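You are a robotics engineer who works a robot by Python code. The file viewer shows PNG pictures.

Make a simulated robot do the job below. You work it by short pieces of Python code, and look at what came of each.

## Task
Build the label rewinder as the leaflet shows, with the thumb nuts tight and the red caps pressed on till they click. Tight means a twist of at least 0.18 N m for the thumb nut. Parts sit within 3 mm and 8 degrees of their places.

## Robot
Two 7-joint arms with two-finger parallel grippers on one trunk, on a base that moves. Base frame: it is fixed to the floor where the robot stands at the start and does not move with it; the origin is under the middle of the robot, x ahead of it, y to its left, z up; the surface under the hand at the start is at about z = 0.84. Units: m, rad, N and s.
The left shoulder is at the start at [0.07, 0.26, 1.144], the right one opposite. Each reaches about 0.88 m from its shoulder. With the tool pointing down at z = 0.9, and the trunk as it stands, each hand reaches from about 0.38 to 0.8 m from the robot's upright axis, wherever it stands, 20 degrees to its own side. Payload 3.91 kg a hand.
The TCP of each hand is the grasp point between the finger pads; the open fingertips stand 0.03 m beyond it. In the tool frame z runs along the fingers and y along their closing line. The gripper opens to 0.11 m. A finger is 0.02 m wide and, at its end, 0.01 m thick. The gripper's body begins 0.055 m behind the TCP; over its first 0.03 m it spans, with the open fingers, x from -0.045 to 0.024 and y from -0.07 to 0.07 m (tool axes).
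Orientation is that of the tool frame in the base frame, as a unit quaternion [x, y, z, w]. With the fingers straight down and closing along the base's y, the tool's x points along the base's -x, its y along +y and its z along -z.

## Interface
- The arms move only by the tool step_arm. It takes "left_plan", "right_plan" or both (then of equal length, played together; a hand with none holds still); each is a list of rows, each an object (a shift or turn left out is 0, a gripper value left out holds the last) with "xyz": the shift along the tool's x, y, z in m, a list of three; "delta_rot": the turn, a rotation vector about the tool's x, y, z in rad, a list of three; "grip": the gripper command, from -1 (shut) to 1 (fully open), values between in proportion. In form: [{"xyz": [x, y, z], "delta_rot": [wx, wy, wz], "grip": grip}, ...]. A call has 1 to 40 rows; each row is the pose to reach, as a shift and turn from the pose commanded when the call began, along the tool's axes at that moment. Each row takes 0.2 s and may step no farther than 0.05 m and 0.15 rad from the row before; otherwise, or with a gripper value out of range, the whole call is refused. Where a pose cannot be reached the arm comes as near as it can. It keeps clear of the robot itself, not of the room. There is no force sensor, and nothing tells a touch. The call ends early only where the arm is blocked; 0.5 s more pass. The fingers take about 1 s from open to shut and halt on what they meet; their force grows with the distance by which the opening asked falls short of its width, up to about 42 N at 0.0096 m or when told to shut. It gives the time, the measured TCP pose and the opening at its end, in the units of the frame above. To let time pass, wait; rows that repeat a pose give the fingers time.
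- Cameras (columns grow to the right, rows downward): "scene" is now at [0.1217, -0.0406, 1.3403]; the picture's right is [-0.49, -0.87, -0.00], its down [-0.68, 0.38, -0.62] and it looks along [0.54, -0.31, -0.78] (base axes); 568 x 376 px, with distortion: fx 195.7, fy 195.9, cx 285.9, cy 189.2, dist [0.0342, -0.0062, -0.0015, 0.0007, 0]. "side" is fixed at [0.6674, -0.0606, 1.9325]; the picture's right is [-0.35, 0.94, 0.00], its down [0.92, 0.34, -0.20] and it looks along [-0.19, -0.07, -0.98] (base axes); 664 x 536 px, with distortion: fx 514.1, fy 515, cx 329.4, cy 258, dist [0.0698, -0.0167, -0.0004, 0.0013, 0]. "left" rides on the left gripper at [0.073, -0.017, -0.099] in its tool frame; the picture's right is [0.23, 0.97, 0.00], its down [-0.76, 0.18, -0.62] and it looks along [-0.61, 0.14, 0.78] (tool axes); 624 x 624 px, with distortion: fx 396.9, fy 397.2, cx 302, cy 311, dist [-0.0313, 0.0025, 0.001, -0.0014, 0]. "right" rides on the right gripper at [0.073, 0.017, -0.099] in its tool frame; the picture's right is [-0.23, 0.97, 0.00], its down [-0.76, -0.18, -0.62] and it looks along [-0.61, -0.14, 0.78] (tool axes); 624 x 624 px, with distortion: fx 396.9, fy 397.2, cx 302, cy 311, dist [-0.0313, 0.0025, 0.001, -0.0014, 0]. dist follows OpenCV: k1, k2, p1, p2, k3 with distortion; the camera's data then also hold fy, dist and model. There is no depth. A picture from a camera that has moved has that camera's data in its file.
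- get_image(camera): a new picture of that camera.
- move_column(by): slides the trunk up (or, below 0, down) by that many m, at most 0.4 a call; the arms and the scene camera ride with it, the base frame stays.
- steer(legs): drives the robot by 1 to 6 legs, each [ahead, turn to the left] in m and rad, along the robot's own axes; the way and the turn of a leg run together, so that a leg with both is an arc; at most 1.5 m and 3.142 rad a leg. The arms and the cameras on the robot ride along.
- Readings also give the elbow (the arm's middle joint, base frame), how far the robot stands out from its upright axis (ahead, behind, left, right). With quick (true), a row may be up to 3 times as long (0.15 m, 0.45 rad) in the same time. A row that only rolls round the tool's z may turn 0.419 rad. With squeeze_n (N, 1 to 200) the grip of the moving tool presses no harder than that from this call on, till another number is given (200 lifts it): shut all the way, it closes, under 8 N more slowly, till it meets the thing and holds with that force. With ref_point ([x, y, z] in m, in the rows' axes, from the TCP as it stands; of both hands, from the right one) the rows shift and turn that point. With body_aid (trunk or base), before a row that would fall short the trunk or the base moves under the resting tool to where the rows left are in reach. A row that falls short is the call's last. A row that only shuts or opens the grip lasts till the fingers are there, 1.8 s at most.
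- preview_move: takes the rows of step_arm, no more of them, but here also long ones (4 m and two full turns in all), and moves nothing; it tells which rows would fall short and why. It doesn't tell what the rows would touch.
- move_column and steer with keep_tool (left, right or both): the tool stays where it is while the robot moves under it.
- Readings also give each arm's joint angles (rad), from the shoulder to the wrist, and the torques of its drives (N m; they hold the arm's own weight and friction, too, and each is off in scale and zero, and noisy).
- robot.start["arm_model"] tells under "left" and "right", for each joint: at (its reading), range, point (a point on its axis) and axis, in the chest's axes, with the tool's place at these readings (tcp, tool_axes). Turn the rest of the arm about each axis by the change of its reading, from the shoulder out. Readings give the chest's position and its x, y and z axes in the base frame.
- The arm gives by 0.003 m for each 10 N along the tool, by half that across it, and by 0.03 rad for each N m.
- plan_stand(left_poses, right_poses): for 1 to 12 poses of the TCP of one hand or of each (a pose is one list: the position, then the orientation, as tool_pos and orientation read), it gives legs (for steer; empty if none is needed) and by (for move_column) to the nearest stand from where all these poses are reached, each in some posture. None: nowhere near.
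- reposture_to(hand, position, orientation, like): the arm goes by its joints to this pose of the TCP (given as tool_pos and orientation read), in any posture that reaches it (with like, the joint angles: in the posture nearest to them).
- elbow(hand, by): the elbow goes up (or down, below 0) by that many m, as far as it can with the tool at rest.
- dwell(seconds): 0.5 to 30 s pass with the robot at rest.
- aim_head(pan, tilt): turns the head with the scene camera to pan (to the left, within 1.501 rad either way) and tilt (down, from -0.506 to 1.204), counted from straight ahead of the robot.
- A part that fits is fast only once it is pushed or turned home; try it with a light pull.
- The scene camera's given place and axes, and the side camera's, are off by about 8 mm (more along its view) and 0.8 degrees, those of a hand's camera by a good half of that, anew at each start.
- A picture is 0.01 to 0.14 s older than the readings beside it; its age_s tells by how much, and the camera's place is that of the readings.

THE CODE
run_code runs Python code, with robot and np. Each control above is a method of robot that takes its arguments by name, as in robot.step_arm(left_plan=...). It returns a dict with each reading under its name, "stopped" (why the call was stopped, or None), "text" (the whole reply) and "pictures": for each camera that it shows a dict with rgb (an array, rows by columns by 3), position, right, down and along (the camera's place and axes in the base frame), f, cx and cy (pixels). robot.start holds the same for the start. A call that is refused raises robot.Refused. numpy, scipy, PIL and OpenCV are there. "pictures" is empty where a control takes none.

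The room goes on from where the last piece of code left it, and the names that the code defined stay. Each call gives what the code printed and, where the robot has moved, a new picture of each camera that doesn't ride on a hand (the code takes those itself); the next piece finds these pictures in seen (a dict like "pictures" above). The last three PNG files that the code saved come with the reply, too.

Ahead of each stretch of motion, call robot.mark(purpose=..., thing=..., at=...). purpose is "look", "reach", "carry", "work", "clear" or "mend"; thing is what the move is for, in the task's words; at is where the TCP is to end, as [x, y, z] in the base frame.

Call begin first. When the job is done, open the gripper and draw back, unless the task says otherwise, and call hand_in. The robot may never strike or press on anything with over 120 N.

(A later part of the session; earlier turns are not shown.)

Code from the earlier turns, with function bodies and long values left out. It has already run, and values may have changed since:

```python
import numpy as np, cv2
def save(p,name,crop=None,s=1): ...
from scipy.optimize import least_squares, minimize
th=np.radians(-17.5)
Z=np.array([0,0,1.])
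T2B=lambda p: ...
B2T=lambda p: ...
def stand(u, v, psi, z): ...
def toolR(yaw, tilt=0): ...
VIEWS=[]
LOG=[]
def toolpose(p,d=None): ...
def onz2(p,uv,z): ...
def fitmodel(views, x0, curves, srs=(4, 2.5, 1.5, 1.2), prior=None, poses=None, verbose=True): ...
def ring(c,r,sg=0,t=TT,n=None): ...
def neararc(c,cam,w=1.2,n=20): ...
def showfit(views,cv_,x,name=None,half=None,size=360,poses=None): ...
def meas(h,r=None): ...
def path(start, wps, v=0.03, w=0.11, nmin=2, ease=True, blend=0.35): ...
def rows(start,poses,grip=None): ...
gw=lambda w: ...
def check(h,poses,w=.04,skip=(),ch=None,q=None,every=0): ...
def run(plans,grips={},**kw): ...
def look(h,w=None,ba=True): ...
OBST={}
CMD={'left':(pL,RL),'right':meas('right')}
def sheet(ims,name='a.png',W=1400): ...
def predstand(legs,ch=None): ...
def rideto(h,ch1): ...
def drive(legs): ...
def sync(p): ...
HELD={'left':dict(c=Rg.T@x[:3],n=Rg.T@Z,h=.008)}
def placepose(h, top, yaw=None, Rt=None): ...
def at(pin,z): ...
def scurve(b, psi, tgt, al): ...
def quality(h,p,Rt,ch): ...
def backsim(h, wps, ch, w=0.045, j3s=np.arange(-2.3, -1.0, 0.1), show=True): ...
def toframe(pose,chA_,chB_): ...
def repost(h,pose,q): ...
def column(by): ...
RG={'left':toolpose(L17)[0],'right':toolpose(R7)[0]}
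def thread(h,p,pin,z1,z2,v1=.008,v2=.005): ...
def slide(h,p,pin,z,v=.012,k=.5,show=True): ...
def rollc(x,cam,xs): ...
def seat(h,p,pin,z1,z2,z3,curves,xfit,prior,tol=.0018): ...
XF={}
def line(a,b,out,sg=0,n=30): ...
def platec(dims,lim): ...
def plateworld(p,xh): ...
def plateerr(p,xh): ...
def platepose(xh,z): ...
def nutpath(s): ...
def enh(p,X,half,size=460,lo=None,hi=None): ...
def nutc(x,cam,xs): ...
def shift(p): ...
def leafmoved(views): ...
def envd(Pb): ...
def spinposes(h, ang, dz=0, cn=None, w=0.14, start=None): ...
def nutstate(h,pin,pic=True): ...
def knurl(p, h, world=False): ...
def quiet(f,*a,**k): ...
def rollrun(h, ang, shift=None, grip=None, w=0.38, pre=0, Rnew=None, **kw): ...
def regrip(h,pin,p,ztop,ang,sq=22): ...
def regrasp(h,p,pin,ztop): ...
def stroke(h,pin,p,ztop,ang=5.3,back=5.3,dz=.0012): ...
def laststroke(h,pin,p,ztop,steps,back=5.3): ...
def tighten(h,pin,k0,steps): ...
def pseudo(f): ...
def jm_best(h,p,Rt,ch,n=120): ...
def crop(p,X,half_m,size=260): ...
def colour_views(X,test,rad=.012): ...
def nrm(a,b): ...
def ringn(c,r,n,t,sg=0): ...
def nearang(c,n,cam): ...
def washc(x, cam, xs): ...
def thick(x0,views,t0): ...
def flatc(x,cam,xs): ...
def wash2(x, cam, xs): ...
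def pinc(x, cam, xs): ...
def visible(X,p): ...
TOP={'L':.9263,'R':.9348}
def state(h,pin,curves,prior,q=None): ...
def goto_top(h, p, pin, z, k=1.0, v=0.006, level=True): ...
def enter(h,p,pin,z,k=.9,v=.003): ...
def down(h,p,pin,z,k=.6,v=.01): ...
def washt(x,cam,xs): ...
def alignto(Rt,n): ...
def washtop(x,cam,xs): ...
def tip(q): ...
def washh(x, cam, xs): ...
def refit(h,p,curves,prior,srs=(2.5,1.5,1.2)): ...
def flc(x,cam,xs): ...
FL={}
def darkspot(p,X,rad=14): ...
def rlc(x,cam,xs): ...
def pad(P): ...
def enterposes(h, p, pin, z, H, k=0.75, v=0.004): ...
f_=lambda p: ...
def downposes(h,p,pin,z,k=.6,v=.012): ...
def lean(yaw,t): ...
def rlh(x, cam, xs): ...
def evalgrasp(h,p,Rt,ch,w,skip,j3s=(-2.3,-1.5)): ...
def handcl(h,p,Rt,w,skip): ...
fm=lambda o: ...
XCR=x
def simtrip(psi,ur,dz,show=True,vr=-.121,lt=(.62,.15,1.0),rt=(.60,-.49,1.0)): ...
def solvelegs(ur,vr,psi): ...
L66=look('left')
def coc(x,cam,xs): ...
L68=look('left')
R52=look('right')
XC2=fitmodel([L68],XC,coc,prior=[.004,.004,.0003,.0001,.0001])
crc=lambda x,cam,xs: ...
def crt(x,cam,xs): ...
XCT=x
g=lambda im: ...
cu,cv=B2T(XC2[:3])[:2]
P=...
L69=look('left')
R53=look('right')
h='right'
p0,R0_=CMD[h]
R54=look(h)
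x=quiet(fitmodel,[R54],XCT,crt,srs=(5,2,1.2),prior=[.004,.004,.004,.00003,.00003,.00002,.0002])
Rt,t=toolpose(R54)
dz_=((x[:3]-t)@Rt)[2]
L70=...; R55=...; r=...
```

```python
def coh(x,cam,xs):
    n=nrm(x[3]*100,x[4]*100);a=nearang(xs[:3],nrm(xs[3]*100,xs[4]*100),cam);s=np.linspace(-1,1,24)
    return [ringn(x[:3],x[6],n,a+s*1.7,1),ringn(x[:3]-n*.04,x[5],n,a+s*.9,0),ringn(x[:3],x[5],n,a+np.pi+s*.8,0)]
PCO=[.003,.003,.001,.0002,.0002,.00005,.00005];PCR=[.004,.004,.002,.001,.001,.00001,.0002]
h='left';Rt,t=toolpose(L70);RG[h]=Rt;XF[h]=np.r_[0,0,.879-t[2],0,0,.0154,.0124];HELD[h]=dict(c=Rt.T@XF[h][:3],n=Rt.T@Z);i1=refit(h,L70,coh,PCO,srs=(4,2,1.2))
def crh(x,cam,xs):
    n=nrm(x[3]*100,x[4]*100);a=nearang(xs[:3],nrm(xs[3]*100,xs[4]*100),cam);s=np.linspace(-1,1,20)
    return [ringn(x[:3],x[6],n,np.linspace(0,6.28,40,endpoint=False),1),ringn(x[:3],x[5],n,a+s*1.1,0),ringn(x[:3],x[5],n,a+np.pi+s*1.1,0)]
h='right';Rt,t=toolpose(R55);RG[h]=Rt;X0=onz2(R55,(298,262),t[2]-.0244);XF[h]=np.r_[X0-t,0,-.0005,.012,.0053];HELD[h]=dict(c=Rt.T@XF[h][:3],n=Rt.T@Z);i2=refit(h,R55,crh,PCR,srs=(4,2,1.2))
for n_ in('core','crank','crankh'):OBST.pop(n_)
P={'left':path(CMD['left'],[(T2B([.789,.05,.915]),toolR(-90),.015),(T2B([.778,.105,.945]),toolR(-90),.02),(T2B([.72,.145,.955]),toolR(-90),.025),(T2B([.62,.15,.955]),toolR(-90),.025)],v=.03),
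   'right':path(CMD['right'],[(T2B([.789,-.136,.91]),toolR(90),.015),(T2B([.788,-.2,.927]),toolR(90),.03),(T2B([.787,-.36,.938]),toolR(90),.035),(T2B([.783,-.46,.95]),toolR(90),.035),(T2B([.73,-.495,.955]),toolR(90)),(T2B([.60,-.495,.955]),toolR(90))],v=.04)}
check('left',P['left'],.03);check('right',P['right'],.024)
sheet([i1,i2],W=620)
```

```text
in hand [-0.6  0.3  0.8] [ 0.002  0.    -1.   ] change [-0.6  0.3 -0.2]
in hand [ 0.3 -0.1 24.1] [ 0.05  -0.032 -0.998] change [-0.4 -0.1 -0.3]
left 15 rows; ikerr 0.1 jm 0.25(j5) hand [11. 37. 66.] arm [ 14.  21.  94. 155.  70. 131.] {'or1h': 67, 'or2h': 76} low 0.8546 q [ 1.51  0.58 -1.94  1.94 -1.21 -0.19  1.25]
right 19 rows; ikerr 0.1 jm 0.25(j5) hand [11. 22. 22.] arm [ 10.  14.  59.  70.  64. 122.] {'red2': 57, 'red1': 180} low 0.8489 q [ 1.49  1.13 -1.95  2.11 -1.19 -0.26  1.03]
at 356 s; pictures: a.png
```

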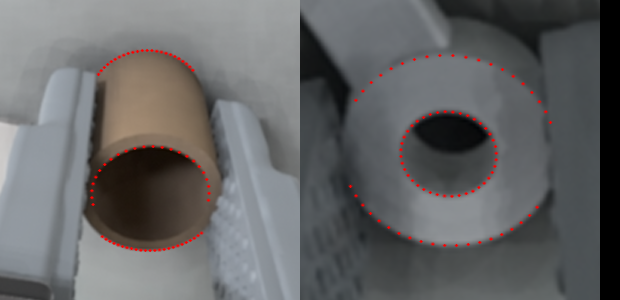

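```python
robot.mark(purpose='carry',thing='cardboard core and crank',at=at('R',.90).tolist())
r=run(pad(P))
L71=look('left');R56=look('right');i1=refit('left',L71,coh,PCO);i2=refit('right',R56,crh,PCR)
tk=[('left','pinL',(.3766,.02,.93)),('left','pinLhi',(.3766,.02,.975)),('left','pinR',(.377,-.27,.897)),('left','pinRhi',(.377,-.27,.99)),('left','or2',(.548,.14,.875)),('left','or1',(.682,.159,.875)),('right','pinR',(.377,-.27,.94)),('right','red1',(.427,-.397,.872))]
print(' '*22+' '.join('%9s'%(h[0]+':'+n)[:9] for h,n,_ in tk))
for cz_ in (1.38,1.40,1.42):
 for ur,vr,psi in [(-.04,-.117,-16),(-.02,-.117,-14),(-.02,-.117,-17),(0,-.117,-14)]:
    ch=stand(ur,vr,psi,cz_);o=[jm_best(h,T2B(p),toolR(-90 if h=='left' else 90),ch) for h,n,p in tk]
    print('%5.3f %5.2f %5.2f %4d '%(cz_,ur,vr,psi)+' '.join('%5.2f/%.1f'%(m,0 if q is None else q[3]) for m,q in o))
sheet([L71['rgb'][:430],R56['rgb'][:430],i1,i2],W=1250)
```

```text
left at [0.6205 0.1479 0.9551] err [ 0.5 -2.1  0.1] [ 0.  3. -2.] w 0.0284 q [ 1.52  0.57 -1.96  1.94 -1.19 -0.18  1.25] cz 1.3405
right at [ 0.6003 -0.497   0.9559] err [ 0.3 -2.   0.9] [ 3. -0.  1.] w 0.0228 q [ 1.49  1.13 -1.96  2.11 -1.18 -0.26  1.02] cz 1.3405
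view 185 feats 0 [0. 0. 0. 0. 0. 0.]
view 186 feats 0 [0. 0. 0. 0. 0. 0.]
in hand [-0.6  0.3  0.9] [ 0.005 -0.002 -1.   ] change [0.  0.  0.1]
in hand [-0.2 -0.2 25.2] [ 0.062 -0.025 -0.998] change [-0.5 -0.1  1. ]
                         l:pinL  l:pinLhi    l:pinR  l:pinRhi     l:or2     l:or1    r:pinR    r:red1
1.380 -0.04 -0.12  -16  0.32/2.1  0.01/2.2  0.26/1.3  0.27/1.5  0.52/1.4  0.24/0.4  0.40/1.6  0.48/1.3
1.380 -0.02 -0.12  -14  0.29/2.1 -1.00/0.0  0.22/1.3  0.21/1.6  0.55/1.5  0.47/0.5  0.41/1.7  0.46/1.4
1.380 -0.02 -0.12  -17  0.32/2.2 -1.00/0.0  0.26/1.4  0.27/1.6  0.54/1.5  0.53/0.7  0.38/1.7  0.47/1.4
1.380  0.00 -0.12  -14  0.26/2.2 -1.00/0.0  0.22/1.4  0.20/1.6  0.52/1.5  0.51/0.8  0.42/1.8  0.47/1.5
1.400 -0.04 -0.12  -16  0.38/2.1  0.18/2.2  0.27/1.2  0.25/1.5  0.56/1.3  0.04/0.4  0.40/1.6  0.49/1.2
1.400 -0.02 -0.12  -14  0.37/2.1  0.17/2.2  0.23/1.2  0.22/1.5  0.55/1.4  0.31/0.4  0.43/1.7  0.47/1.3
1.400 -0.02 -0.12  -17  0.31/2.1  0.20/2.2  0.28/1.3  0.28/1.6  0.54/1.4  0.50/0.5  0.39/1.6  0.49/1.3
1.400  0.00 -0.12  -14  0.25/2.1  0.19/2.3  0.21/1.3  0.21/1.6  0.57/1.5  0.53/0.7  0.43/1.8  0.49/1.4
1.420 -0.04 -0.12  -16  0.44/2.0  0.26/2.1  0.26/1.2  0.26/1.5  0.60/1.3 -1.00/0.0  0.40/1.5  0.51/1.1
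1.420 -0.02 -0.12  -14  0.44/2.0  0.24/2.2  0.22/1.2  0.22/1.5  0.56/1.3  0.06/0.4  0.44/1.6  0.49/1.3
1.420 -0.02 -0.12  -17  0.35/2.1  0.32/2.2  0.27/1.2  0.26/1.5  0.60/1.4  0.37/0.4  0.39/1.6  0.50/1.2
1.420  0.00 -0.12  -14  0.37/2.1  0.31/2.2  0.22/1.2  0.21/1.5  0.58/1.4  0.47/0.5  0.43/1.7  0.51/1.4
at 361 s; pictures: scene, side, a.png
```

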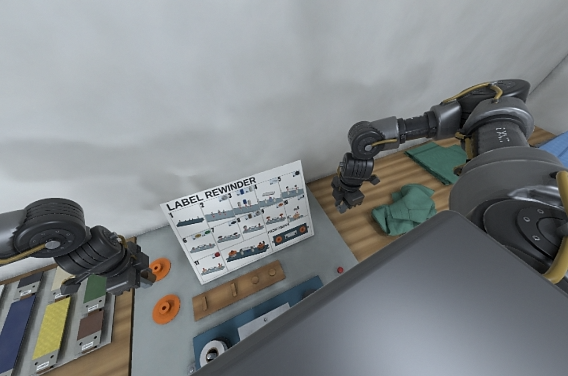

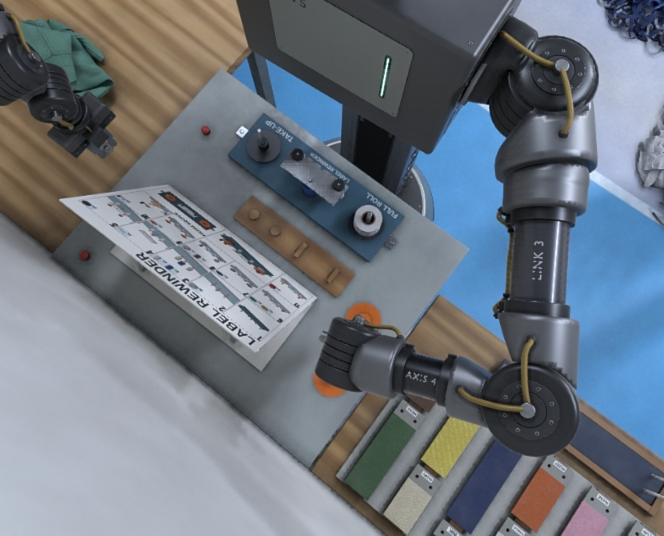

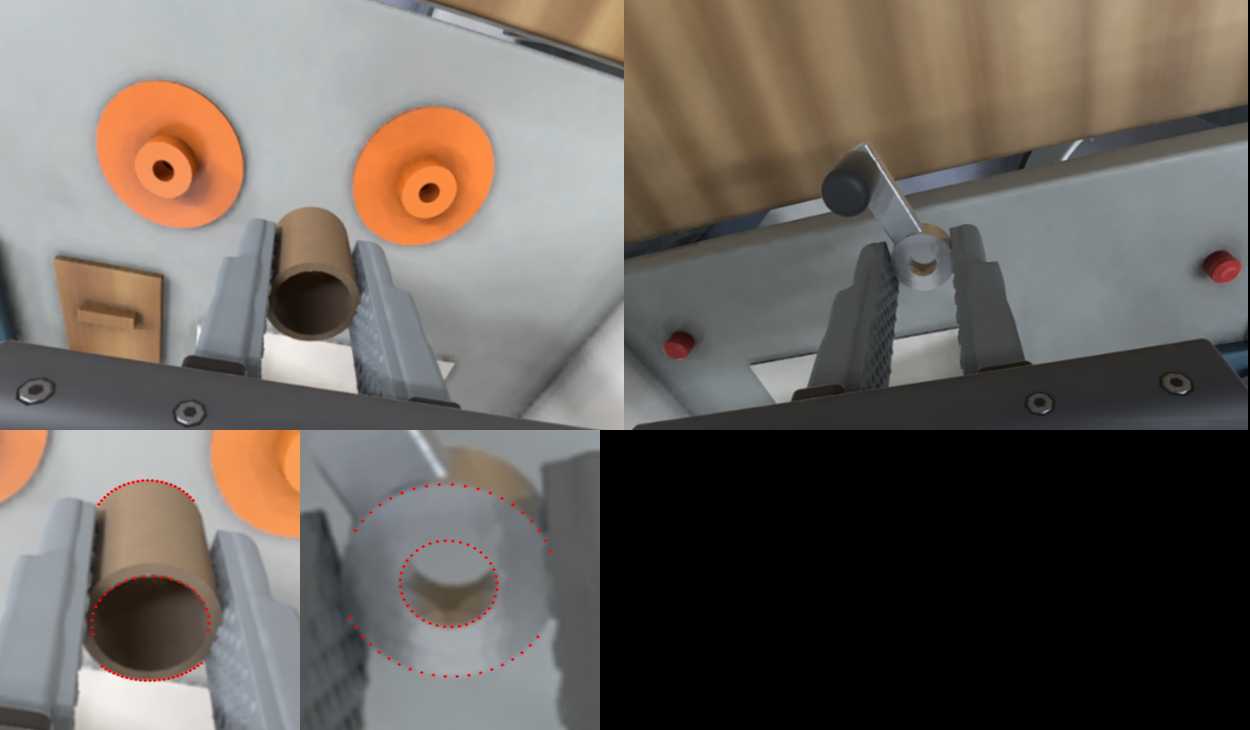

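```python
def solvelegs2(ur,vr,psi):
    def f(x):
        c=predstand([[x[1],x[2]],[0,x[0]]]);return np.r_[B2T(c[1])[:2]-[ur,vr],(np.arctan2(c[0][1,0],c[0][0,0])-th-np.radians(psi))*.3]
    x=least_squares(f,[0,-.1,0]).x;return [[x[1],x[2]],[0,x[0]]]
column(.071)
legs=solvelegs2(-.008,-.112,-16);print(legs,{k:B2T(rideto(k,predstand(legs))[0]) for k in CMD})
r=drive(legs)
for k in CMD:CMD[k]=meas(k)
def orc(x,cam,xs):
    c=x[:3];cd=np.array([x[0],x[1],x[6]]);a=neararc(xs,cam,1.3,30)
    return [ring(c,x[3],0,neararc(xs,cam,1.3)),ring(c,x[4],1),ring(cd,x[5],0,a+np.pi),ring(np.array([x[0],x[1],x[7]]),x[5],0,a)]
ims=[]
for nm,uv in (('or1',(.682,.159)),('or2',(.548,.14))):
    vs=[L66,L71,VIEWS[2],VIEWS[6]];vs=[p for p in vs if visible(T2B([*uv,.856]),p)];x=np.r_[T2B([*uv,.856]),.013,.0053,.038,.842,.839]
    for i in range(2):x=fitmodel(vs,x,orc,prior=[.005]*3+[.002,.001,.003,.003,.0002])
    print(nm,B2T(x[:3]),x[3:]);FL[nm]=x;ims.append(showfit(vs,orc,x,size=260))
sheet(ims,W=1050)
```

```text
None [0.1457, -0.1749, 1.4142]
[[np.float64(-0.2005859058304715), np.float64(-0.29675428902125356)], [0, np.float64(-0.0758459120090497)]] {'left': array([ 0.4904, -0.0137,  1.0288]), 'right': array([ 0.237 , -0.6072,  1.0288])}
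None [-0.0098 -0.114 ] -16.0 {'left': array([ 0.9, -2.4, -2.3]), 'right': array([-0.3, -1.1, -1.8])}
   n 367 / 384 rms 0.23 sd [0.05 0.07 0.17 0.05 0.03 0.07 0.24 0.17]
   n 368 / 384 rms 0.23 sd [0.05 0.07 0.17 0.05 0.03 0.07 0.24 0.17]
or1 [0.682  0.1596 0.8564] [0.0141 0.0052 0.0377 0.8425 0.839 ]
   n 472 / 512 rms 0.23 sd [0.03 0.03 0.1  0.05 0.04 0.05 0.14 0.16]
   n 472 / 512 rms 0.23 sd [0.03 0.03 0.1  0.05 0.04 0.05 0.14 0.16]
or2 [0.5478 0.1405 0.8562] [0.0144 0.0048 0.0378 0.8414 0.8387]
at 365 s; pictures: scene, side, a.png
```

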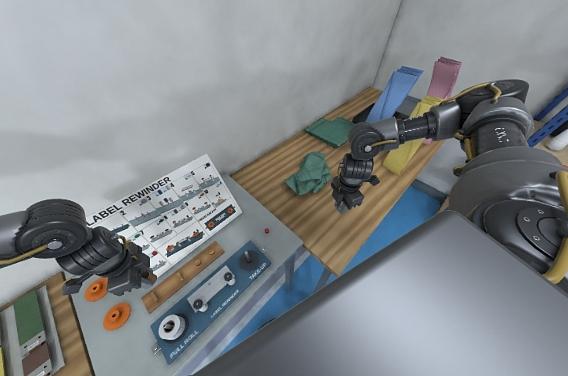

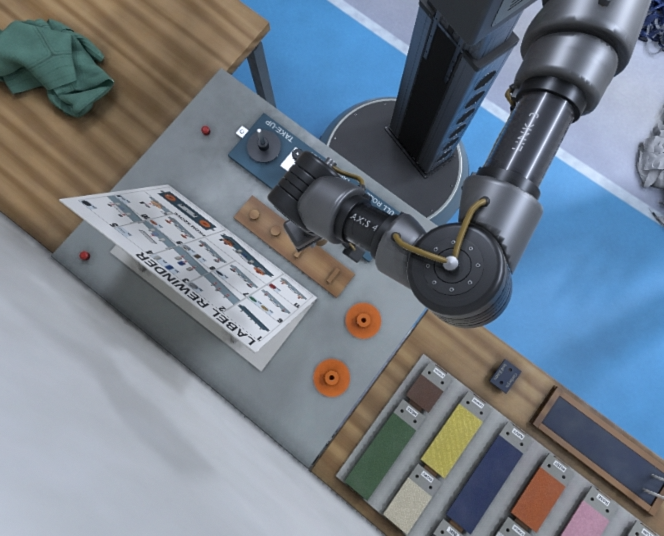

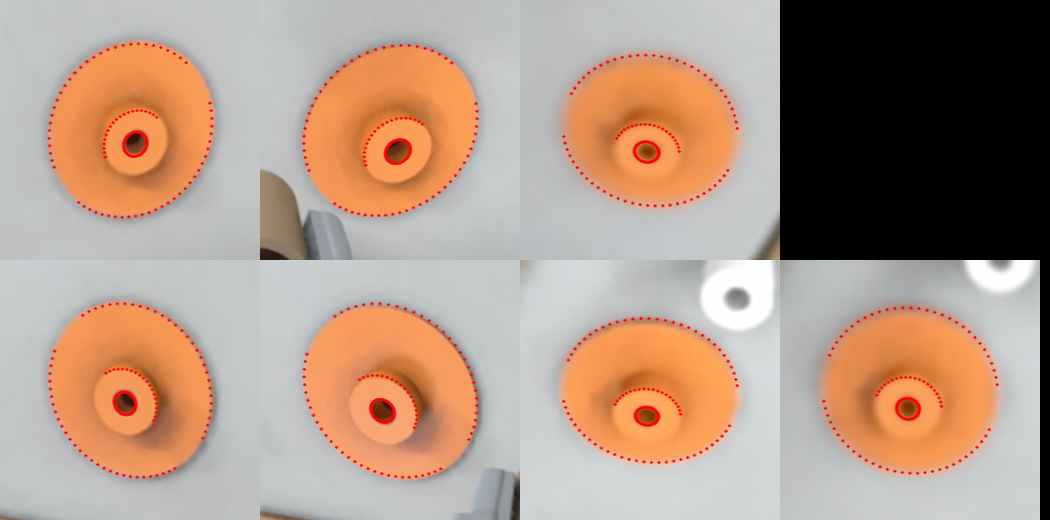

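```python
h='left';yw=-105
e=placepose(h,at('R',.8785+.04+.005),Rt=toolR(yw))
wps=[(T2B([.43,-.16,1.015]),toolR(-108)),(e[0]+Z*.082+T2B([.004,.012,0]),e[1],.03),(e[0]+Z*.06,e[1],.015)]
ps=path(CMD[h],wps,v=.04);Q=check(h,ps,.03,skip=('pinR',));check(h,path(ps[-1],[(e[0]-Z*.026,e[1],.015)]),.045,q=Q[-1],skip=('pinR','hubR'))
r=run({h:ps});L72=state(h,'R',coh,PCO)
if np.linalg.norm(L72['off'])<.0045:
    goto_top(h,L72,'R',.8785+.04+.004,k=.8,v=.014);L73=state(h,'R',coh,PCO);sheet([L73['rgb'][:430],L73['im']],W=1000)
```

```text
left 12 rows; ikerr 0.1 jm 0.18(j5) hand [313. 129. 130.] arm [298. 225. 228. 262. 169. 117.] {'nutA': 60, 'pinA': 64} low 0.9543 q [ 1.36 -0.15 -1.91  1.5  -1.26 -0.18  1.67]
left 8 rows; ikerr 0.0 jm 0.22(j2) hand [420. 163. 156.] arm [365. 252. 259. 270.  83. 104.] {'flR': 10, 'nutA': 56} low 0.8682 q [ 1.21 -0.19 -2.02  1.28 -1.11 -0.23  1.51]
left at [ 0.3763 -0.2685  0.9833] err [-0.7  1.1 -1.1] [4. 5. 5.] w 0.0284 q [ 1.39 -0.16 -1.95  1.51 -1.22 -0.15  1.7 ] cz 1.4127
view 187 feats 10 [ 0.   0.1 -0.  -0.5  0.1  0.2]
top z 0.9828 off [-1.04  1.28] axis [ 2. -5.] slip [ 0.2 -0.1 -0.2] tq [19.9, -1.55, 6.8, 2.55]
left at [ 0.378  -0.2685  0.9229] err [ 1.2  0.8 -0.5] [-2. -9.  2.] w 0.0284 q [ 1.28 -0.18 -2.04  1.36 -1.1  -0.2   1.57] cz 1.4157
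view 188 feats 10 [-0.1  0.1  0.  -0.5 -0.4  0.4]
top z 0.9229 off [0.75 0.14] axis [-0. 10.] slip [ 0.1 -0.1 -0.1] tq [18.77, -2.56, 6.15, 2.63]
at 369 s; pictures: scene, side, a.png
```

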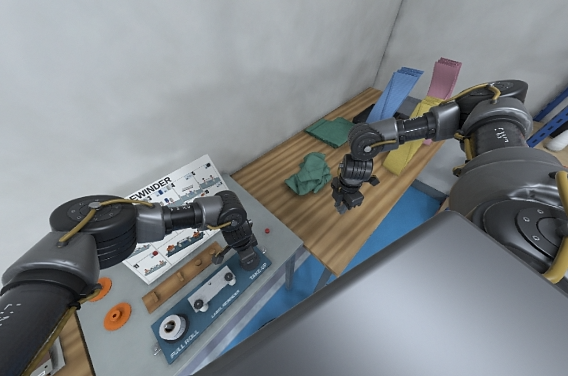

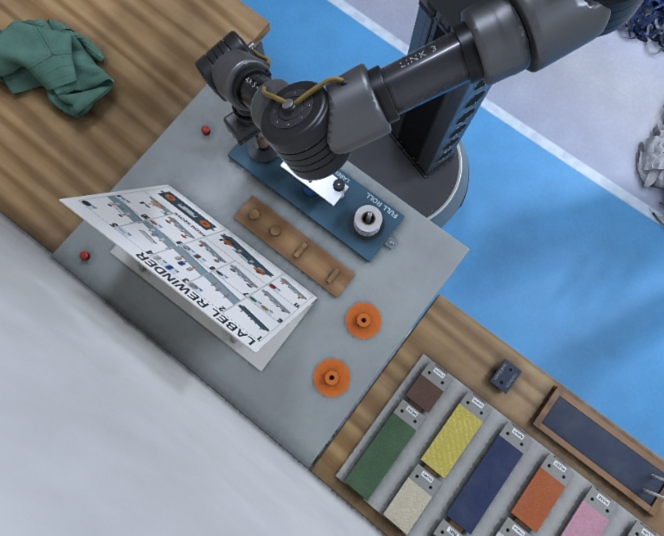

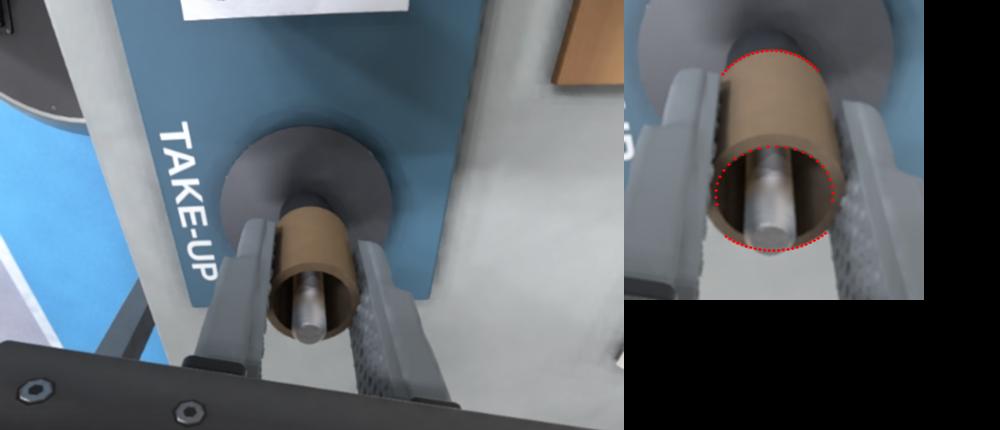

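```python
h='left'
enter(h,L73,'R',.8785+.04-.005,k=.7,v=.004);L74=state(h,'R',coh,PCO)
if L74['z']<.8785+.04-.003 and np.linalg.norm(L74['slip'])<.001:
    sync(L74);r=run({h:path(CMD[h],[(CMD[h][0]+Z*(.8985-L74['z']),CMD[h][1],.006)])});L75=state(h,'R',coh,PCO);sheet([L75['rgb'][:430],L75['im']],W=1000)
else:sheet([L74['rgb'][:430],L74['im']],W=1000)
```

```text
left at [ 0.3768 -0.2693  0.9143] err [-0.4  0.2 -0.1] [1. 0. 1.] w 0.0284 q [ 1.26 -0.19 -2.05  1.33 -1.09 -0.2   1.56] cz 1.4157
view 189 feats 10 [-0.   0.1 -0.3 -0.5  0.2 -0.1]
top z 0.9135 off [-0.39  0.15] axis [1. 8.] slip [ 0.1 -0.1 -0.1] tq [19.4, -3.05, 6.51, 2.81]
left at [ 0.3769 -0.2686  0.9   ] err [0.3 0.8 0.6] [-1. -2.  3.] w 0.0284 q [ 1.23 -0.19 -2.07  1.29 -1.07 -0.2   1.52] cz 1.4157
view 190 feats 10 [-0.  -0.  -0.3  0.2  0.1 -0.5]
top z 0.8984 off [-0.02  0.38] axis [-0.  9.] slip [ 0.1 -0.  -0. ] tq [18.89, -2.81, 6.09, 3.33]
at 372 s; pictures: scene, side, a.png
```

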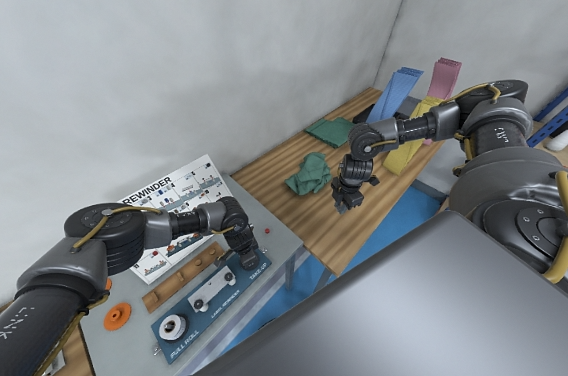

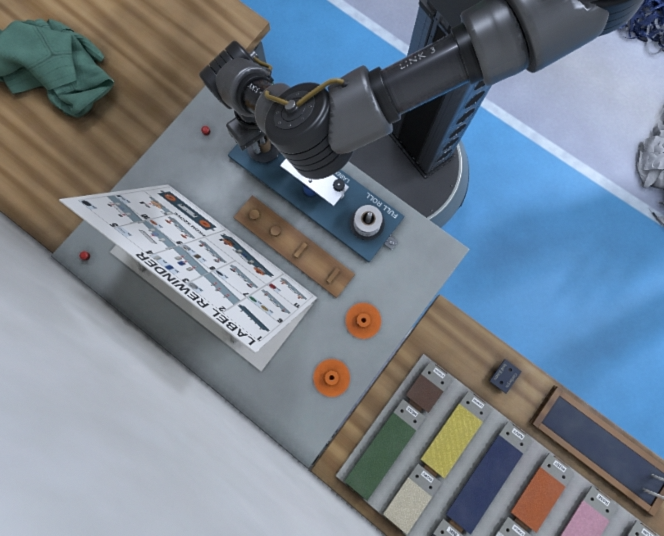

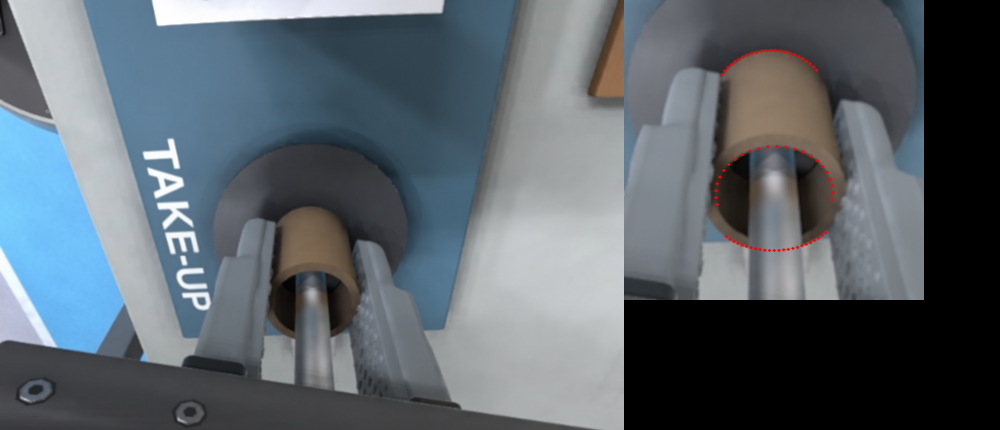

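```python
h='left';OBST['coreR']=(*B2T(at('R',0))[:2],.0155,.8985);OBST['or1h']=(.682,.1596,.0142,.8562);OBST['or2h']=(.5478,.1405,.0142,.8562);OBST['or1']=(.682,.1596,.038,.8425);OBST['or2']=(.5478,.1405,.038,.8425)
p0,R0_=CMD[h];GO=np.r_[FL['or2'][:2],.8765];yo=-95
wl=[(p0+Z*.085,R0_,.035),(T2B([.42,-.14,1.0]),toolR(-102)),(T2B([.50,.06,.985]),toolR(-97)),(GO+Z*.06+T2B([-.005,-.01,0]),toolR(yo)),(GO+Z*.028,toolR(yo),.02)]
pl=path(CMD[h],wl,v=.045);Q=check(h,pl,.046);check(h,path(pl[-1],[(GO,toolR(yo),.012)]),.046,q=Q[-1],skip=('or2h',))
robot.mark(purpose='clear',thing='cardboard core',at=(p0+Z*.085).tolist())
run({h:[CMD[h]]},{h:gw(.046)})
L76=look(h);x=fitmodel([L76],np.r_[at('R',.898),0,0,.0154,.0124],coh,srs=(3,1.5,1.2),prior=[.002,.002,.003,.0001,.0001,.00005,.00005]);print('core top',B2T(x[:3]),x[3:5]*100)
robot.mark(purpose='reach',thing='orange flange',at=GO.tolist())
r=run({h:pl});L77=look(h)
PO=[.004,.004,.0002,.0001,.0001,.0001,.0001,.0001];OR0=np.array([.856,.0141,.0053,.0379,.842,.839])
XO=fitmodel([L77],np.r_[FL['or2'][:2],OR0],orc,srs=(5,2.5,1.2),prior=PO);print(B2T(XO[:3]-FL['or2'][:3])*1000);sheet([L76['rgb'][100:430],showfit([L77],orc,XO,size=330)],W=1000)
```

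```text
left 17 rows; ikerr 0.1 jm 0.22(j2) hand [252.  76. 118.] arm [242. 132. 191. 259.  90. 107.] {'coreR': 7, 'hubR': 12} low 0.8745 q [ 1.32  0.8  -2.11  1.54 -0.84 -0.15  0.91]
left 5 rows; ikerr 0.0 jm 0.45(j3) hand [252.  79. 149.] arm [242. 121. 183. 325.  62. 192.] {'or2': 4, 'or1': 63} low 0.8465 q [ 1.26  0.77 -2.12  1.45 -0.78 -0.14  0.88]
left at [ 0.3769 -0.2689  0.8999] err [0.3 0.4 0.5] [-1. -2.  3.] w 0.0465 q [ 1.23 -0.19 -2.07  1.28 -1.07 -0.2   1.52] cz 1.4157
view 191 feats 8 [ 0.  -0.  -0.1  0.4  0.2 -0.2]
   n 60 / 72 rms 0.13 sd [0.06 0.17 0.24 0.02 0.02 0.05 0.04]
core top [ 0.3773 -0.2697  0.8989] [0.001 0.003]
left at [0.5498 0.1411 0.9052] err [2.  0.5 0.7] [1. 3. 2.] w 0.0465 q [ 1.34  0.8  -2.14  1.54 -0.84 -0.14  0.93] cz 1.4112
view 192 feats 0 [0. 0. 0. 0. 0. 0.]
   n 112 / 128 rms 0.15 sd [0.02 0.04 0.09 0.04 0.02 0.04 0.09 0.1 ]
[ 0.8133 -0.0284 -0.1351]
at 376 s; pictures: scene, side, a.png
```

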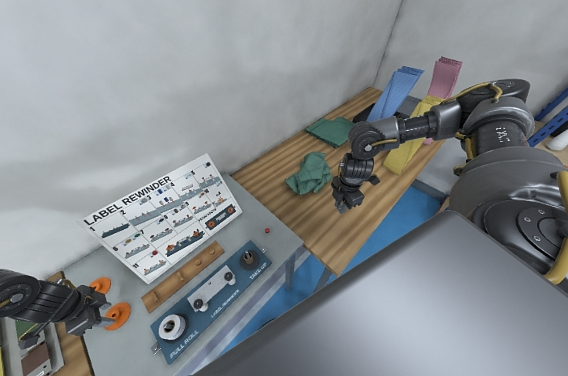

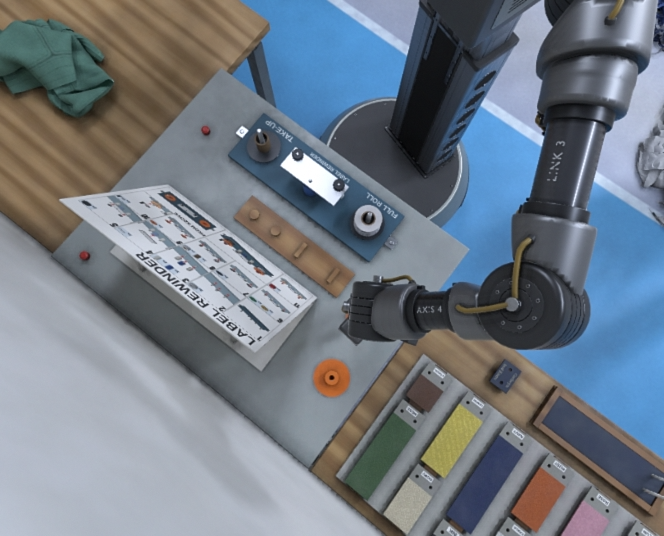

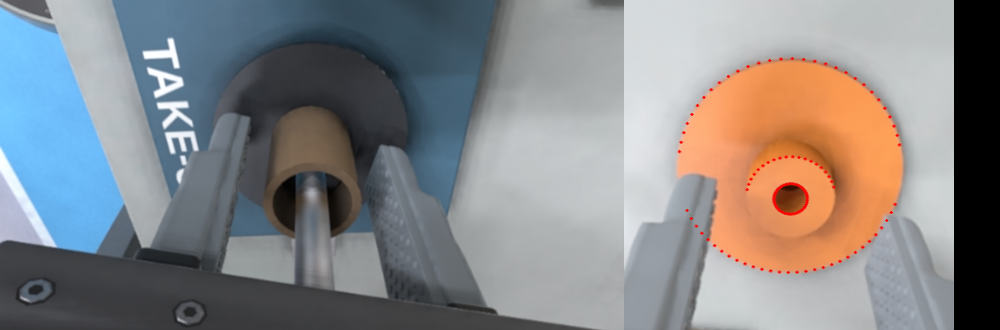

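```python
h='left'
def orh(x,cam,xs):
    n=nrm(x[3]*100,x[4]*100);a=nearang(xs[:3],nrm(xs[3]*100,xs[4]*100),cam);t=np.linspace(-1.15,1.15,40)
    return [ringn(x[:3],x[5],n,np.linspace(0,6.28,36,endpoint=False),1),ringn(x[:3]-n*.017,x[6],n,a+t,0),ringn(x[:3]-n*.014,x[6],n,a+np.pi+t[10:30]*.6,0),ringn(x[:3],.0141,n,a+t[::2]*.8,0)]
POH=[.003,.003,.0005,.0001,.0001,.0002,.00003]
def graspor(p,XO,Rt0,lift=0):
    sync(p);G=np.r_[XO[:2],.8485]-Rt0@np.array([0,0,.028])+Z*lift
    run({h:path(CMD[h],[(G,Rt0,.012)])});p1=look(h);Rt,t=toolpose(p1);x=quiet(fitmodel,[p1],XO,orc,srs=(5,2.5,1.2),prior=[.004,.004,.002,.00005,.0001,.00005,.002,.002]);print('hub top in tool',((x[:3]-t)@Rt*1000).round(1))
    run({h:[CMD[h]]},{h:-1},squeeze_n=30);p2=look(h,ba=False);Rt,t=toolpose(p2);RG[h]=Rt;XF[h]=np.r_[x[:3]-toolpose(p1)[1],0,0,.0053,.0379];HELD[h]=dict(c=Rt.T@XF[h][:3],n=Rt.T@Z)
    im=refit(h,p2,orh,POH,srs=(4,2,1.2));sheet([p2['rgb'][100:430],im],W=1000);return p2
L78=graspor(L77,XO,toolR(yo))
```

```text
left at [0.5476 0.1394 0.8768] err [-1.  -1.1  0.3] [ 2.  4. -6.] w 0.0465 q [ 1.27  0.76 -2.13  1.46 -0.79 -0.14  0.9 ] cz 1.4112
view 193 feats 0 [0. 0. 0. 0. 0. 0.]
hub top in tool [ 1.1 -0.2 20.2]
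left at [0.5481 0.1396 0.8765] err [-0.5 -0.9 -0. ] [ 5.  3. -8.] w 0.0269 q [ 1.27  0.76 -2.13  1.46 -0.79 -0.14  0.9 ] cz 1.4112
in hand [ 0.9  0.2 19.7] [ 0.002 -0.006 -1.   ] change [-0.2  0.4 -0.5]
at 379 s; pictures: scene, side, a.png
```

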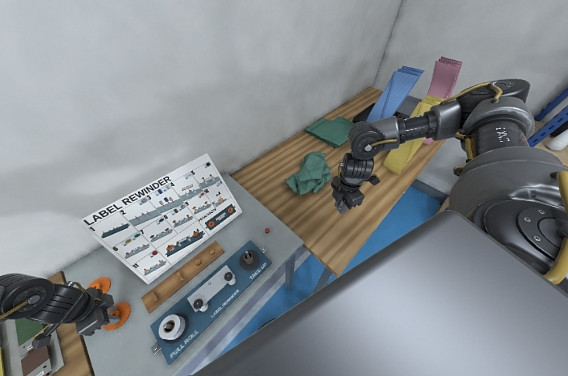

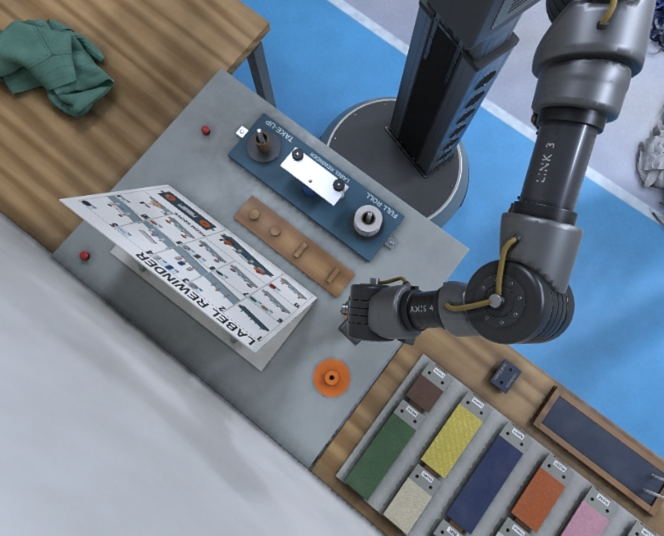

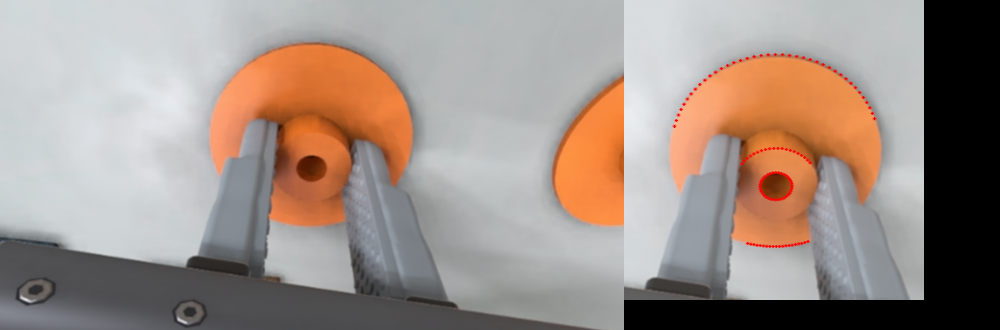

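```python
h='left';yw=-105;OBST.pop('or2');OBST.pop('or2h');p0,R0_=CMD[h]
def discclear(ps,H,Rr,names):
    C=np.array([B2T(p+Rt@HELD[h]['c']-Z*H) for p,Rt in ps]);return {n_:round(1000*np.min(np.maximum(np.hypot(C[:,0]-o[0],C[:,1]-o[1])-Rr-o[2],C[:,2]-o[3]))) for n_,o in OBST.items() if n_ in names}
e=placepose(h,at('R',TOP['R']+.017+.007),Rt=toolR(yw))
wps=[(p0+Z*.04+T2B([-.008,-.003,0]),R0_,.025),(T2B([.49,.06,.985]),toolR(-97)),(T2B([.43,-.13,1.005]),toolR(-102)),(e[0]+T2B([.006,.025,.016]),e[1],.03),(*e,.015)]
ps=path(CMD[h],wps,v=.045);Q=check(h,ps,.028,skip=('pinR',));print(discclear(ps,.017,.038,('pinL','pinR','nutA','nutC','rollL')))
robot.mark(purpose='carry',thing='orange flange',at=at('R',.936).tolist())
r=run({h:ps});L79=state(h,'R',orh,POH);sheet([L79['rgb'][:430],L79['im']],W=1000)
```

```text
left 17 rows; ikerr 0.1 jm 0.24(j2) hand [253.  81. 131.] arm [243. 125. 186. 261.  71. 117.] {'nutA': 47, 'coreR': 50} low 0.8561 q [ 1.39 -0.17 -1.96  1.5  -1.2  -0.15  1.69]
{'pinL': 53, 'pinR': 7, 'nutA': 28, 'nutC': 39, 'rollL': 54}
left at [ 0.3771 -0.2743  0.977 ] err [ 0.3 -3.3 -1.5] [ 2.  5. -7.] w 0.0269 q [ 1.38 -0.17 -1.96  1.48 -1.2  -0.15  1.69] cz 1.4128
view 195 feats 8 [ 0.1  0.   0.  -0.1  0.6 -0.1]
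top z 0.9579 off [-0.31 -1.53] axis [-1. -5.] slip [ 0.1 -0.  -0.2] tq [20.24, -1.42, 6.78, 2.72]
at 383 s; pictures: scene, side, a.png
```

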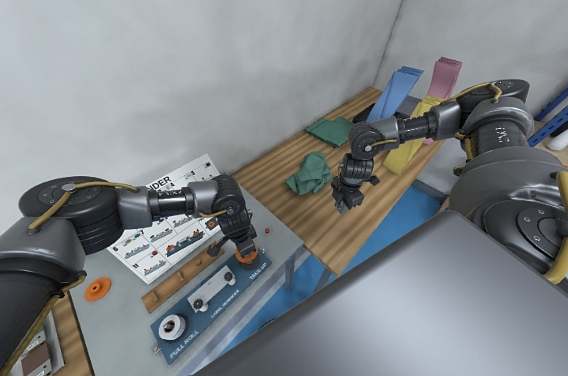

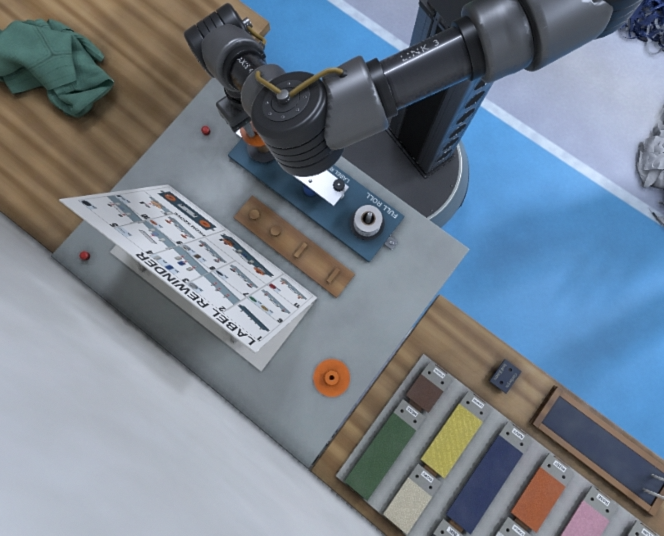

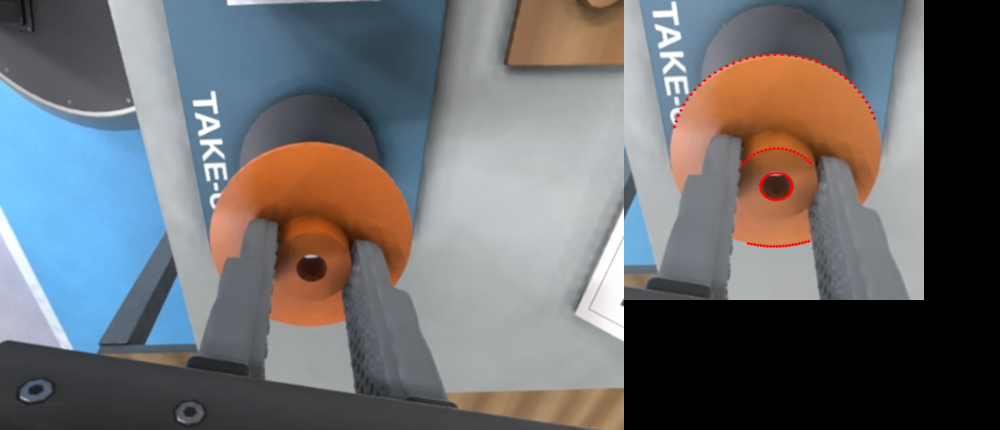

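```python
h='left'
def put(h,p,pin,H,zend,curves,prior,k=.8):
    run({h:enterposes(h,p,pin,TOP[pin]+H-.0045,H,k=k,v=.003)});q=state(h,pin,curves,prior);dep=TOP[pin]+H-q['z'];print('   depth on pin mm %.1f'%(dep*1000))
    if dep<.0027 or np.linalg.norm(q['slip'])>.0012: sheet([q['rgb'][:430],q['im']],W=1000);print('NOT FREE?');return q
    run({h:downposes(h,q,pin,zend,v=.01)});q=state(h,pin,curves,prior);sheet([q['rgb'][:430],q['im']],W=1000);return q
L80=put(h,L79,'R',.017,.8987+.017+.0004,orh,POH)
```

```text
left at [ 0.3779 -0.2711  0.9667] err [ 1.1  0.4 -0.3] [1. 0. 0.] w 0.0269 q [ 1.36 -0.17 -1.97  1.46 -1.19 -0.16  1.67] cz 1.4127
view 196 feats 8 [ 0.1 -0.   0.   0.   0.2  0. ]
top z 0.9477 off [ 0.36 -0.11] axis [-0. -4.] slip [ 0.1 -0.  -0.2] tq [19.94, -2.16, 6.71, 2.03]
   depth on pin mm 4.1
left at [ 0.3765 -0.2714  0.937 ] err [-0.4 -0.3  1.2] [ 1. -1. -0.] w 0.0269 q [ 1.31 -0.18 -2.01  1.38 -1.15 -0.18  1.61] cz 1.4127
view 197 feats 8 [-0.  -0.1  0.   0.4  0.   0. ]
top z 0.9178 off [ 0.18 -0.16] axis [-1. -3.] slip [ 0.1 -0.1 -0.4] tq [19.86, -2.44, 7.1, 1.62]
at 385 s; pictures: scene, side, a.png
```

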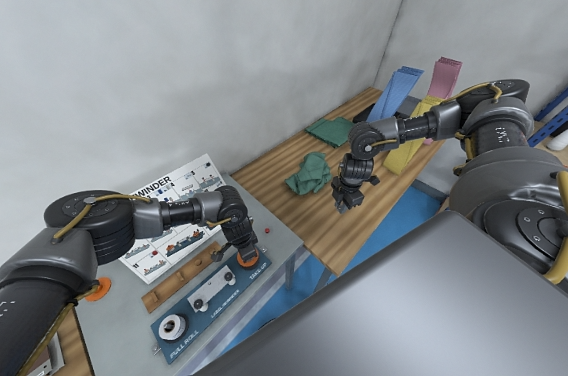

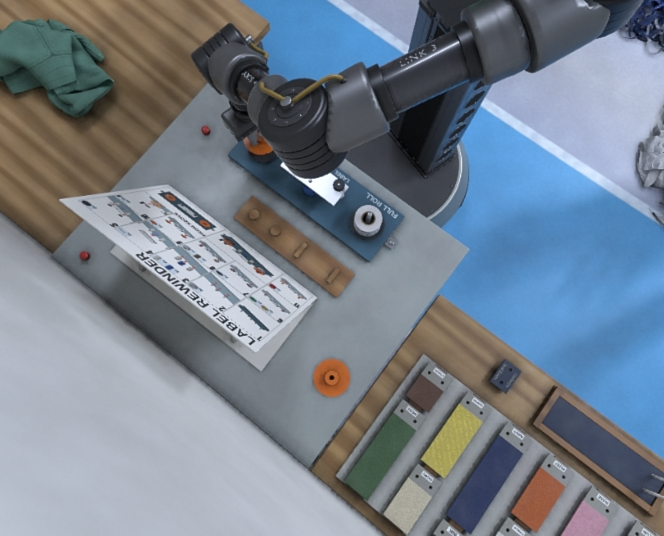

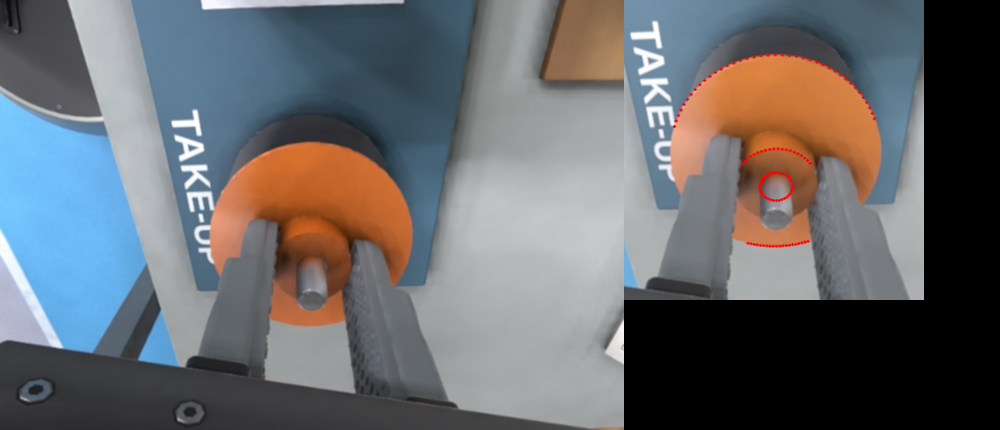

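```python
h='left';OBST['orR']=(*B2T(at('R',0))[:2],.038,.902);OBST['orRh']=(*B2T(at('R',0))[:2],.0142,.916)
p0,R0_=CMD[h];yo=-100;Ro=toolR(yo);GO=np.r_[FL['or1'][:2],.8765]
wl=[(p0+Z*.05,R0_,.03),(T2B([.42,-.14,1.0]),toolR(-102)),(T2B([.53,.09,.99]),toolR(-100)),(GO+Z*.06+T2B([-.02,-.003,0]),Ro),(GO+Z*.028,Ro,.02)]
pl=path(CMD[h],wl,v=.045);Q=check(h,pl,.046);pg=path(pl[-1],[(GO,Ro,.012)]);check(h,pg,.046,q=Q[-1],skip=('or1h',))
print(robot.preview_move(left_plan=rows(CMD[h],pl+pg,None))['text'][:300])
robot.mark(purpose='clear',thing='orange flange',at=(p0+Z*.05).tolist())
run({h:[CMD[h]]},{h:gw(.046)})
L81=look(h);x=fitmodel([L81],np.r_[at('R',.916),0,0,.0053,.0379],lambda x,cam,xs:orh(x,cam,xs)[1:],srs=(3,1.5,1.2),prior=[.0003,.0003,.004,.0001,.0001,.0002,.00003]);print('hub top',B2T(x[:3]),x[3:5]*100)
save(L81,'a.png',(150,100,480,380),2)
```

```text
left 18 rows; ikerr 0.1 jm 0.22(j2) hand [116.  62. 111.] arm [122.  78. 152. 258.  90. 112.] {'orRh': 9, 'orR': 15} low 0.8745 q [ 1.3   0.55 -2.18  0.8  -0.84  0.3   0.54]
left 5 rows; ikerr 0.0 jm 0.37(j3) hand [116.  79. 157.] arm [122.  75. 142. 261.  62. 165.] {'or1': 4, 'rollL': 252} low 0.8465 q [ 1.23  0.49 -2.2   0.66 -0.8   0.36  0.53]
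every row is in reach
left at [ 0.3779 -0.2724  0.9361] err [ 0.9 -1.3  0.3] [ 1. -1. -0.] w 0.0458 q [ 1.31 -0.18 -2.01  1.38 -1.15 -0.18  1.61] cz 1.4127
view 198 feats 8 [ 0.  -0.   0.   0.2  0.3  0. ]
   n 74 / 80 rms 0.12 sd [0.06 0.06 0.15 0.04 0.02 0.2  0.03]
hub top [ 0.3773 -0.2701  0.9157] [ 0.0012 -0.0083]
at 386 s; pictures: scene, side, a.png
```

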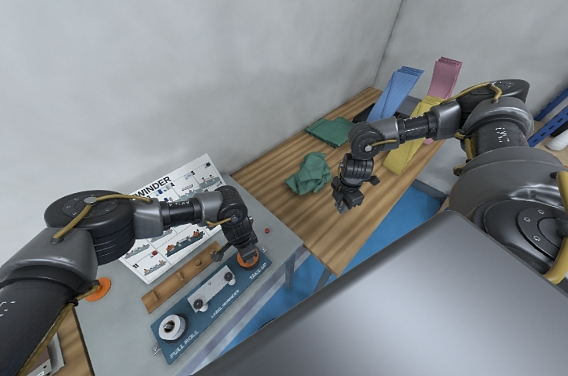

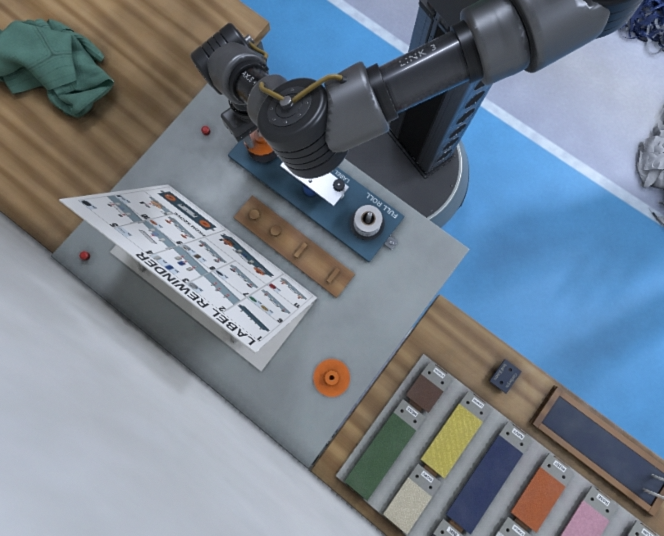

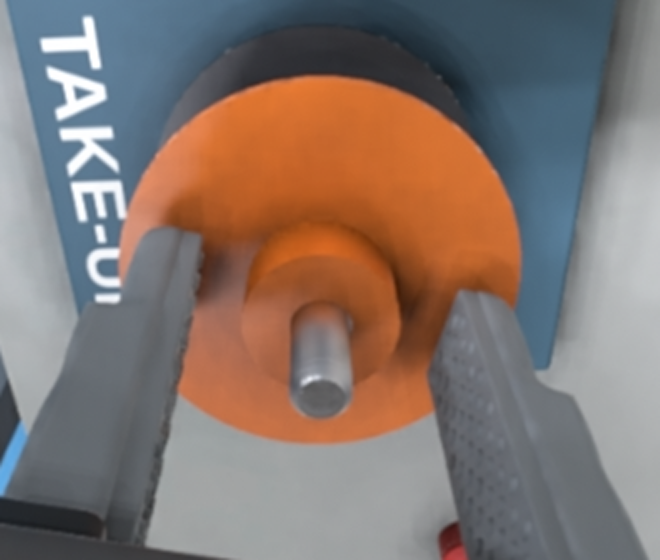

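```python
h='left'
robot.mark(purpose='reach',thing='second orange flange',at=GO.tolist())
r=run({h:pl});L82=look(h)
XO=fitmodel([L82],np.r_[FL['or1'][:2],OR0],orc,srs=(5,2.5,1.2),prior=PO);d=B2T(XO[:3]-FL['or1'][:3])*1000;print(d)
if np.abs(d).max()<3: L83=graspor(L82,XO,Ro)
```

```text
left at [0.6845 0.158  0.9025] err [ 2.5 -1.5 -2. ] [ 5. -4.  7.] w 0.0458 q [ 1.28  0.53 -2.16  0.74 -0.85  0.32  0.52] cz 1.4152
view 199 feats 0 [0. 0. 0. 0. 0. 0.]
   n 109 / 128 rms 0.15 sd [0.02 0.04 0.1  0.04 0.02 0.04 0.09 0.1 ]
[ 0.2737  1.0875 -0.3107]
left at [0.682  0.1601 0.877 ] err [-0.2 -0.6  0.5] [-4.  2. -3.] w 0.0458 q [ 1.22  0.48 -2.18  0.64 -0.81  0.36  0.51] cz 1.4152
view 200 feats 0 [0. 0. 0. 0. 0. 0.]
hub top in tool [-1.   0.1 21.1]
left at [0.6816 0.1608 0.8775] err [-0.6  0.1  1. ] [-4.  2. -3.] w 0.0267 q [ 1.22  0.48 -2.18  0.63 -0.81  0.36  0.51] cz 1.4152
in hand [-1.1  0.2 21.7] [ 0.002  0.003 -1.   ] change [-0.1  0.1  0.6]
at 392 s; pictures: scene, side, a.png
```

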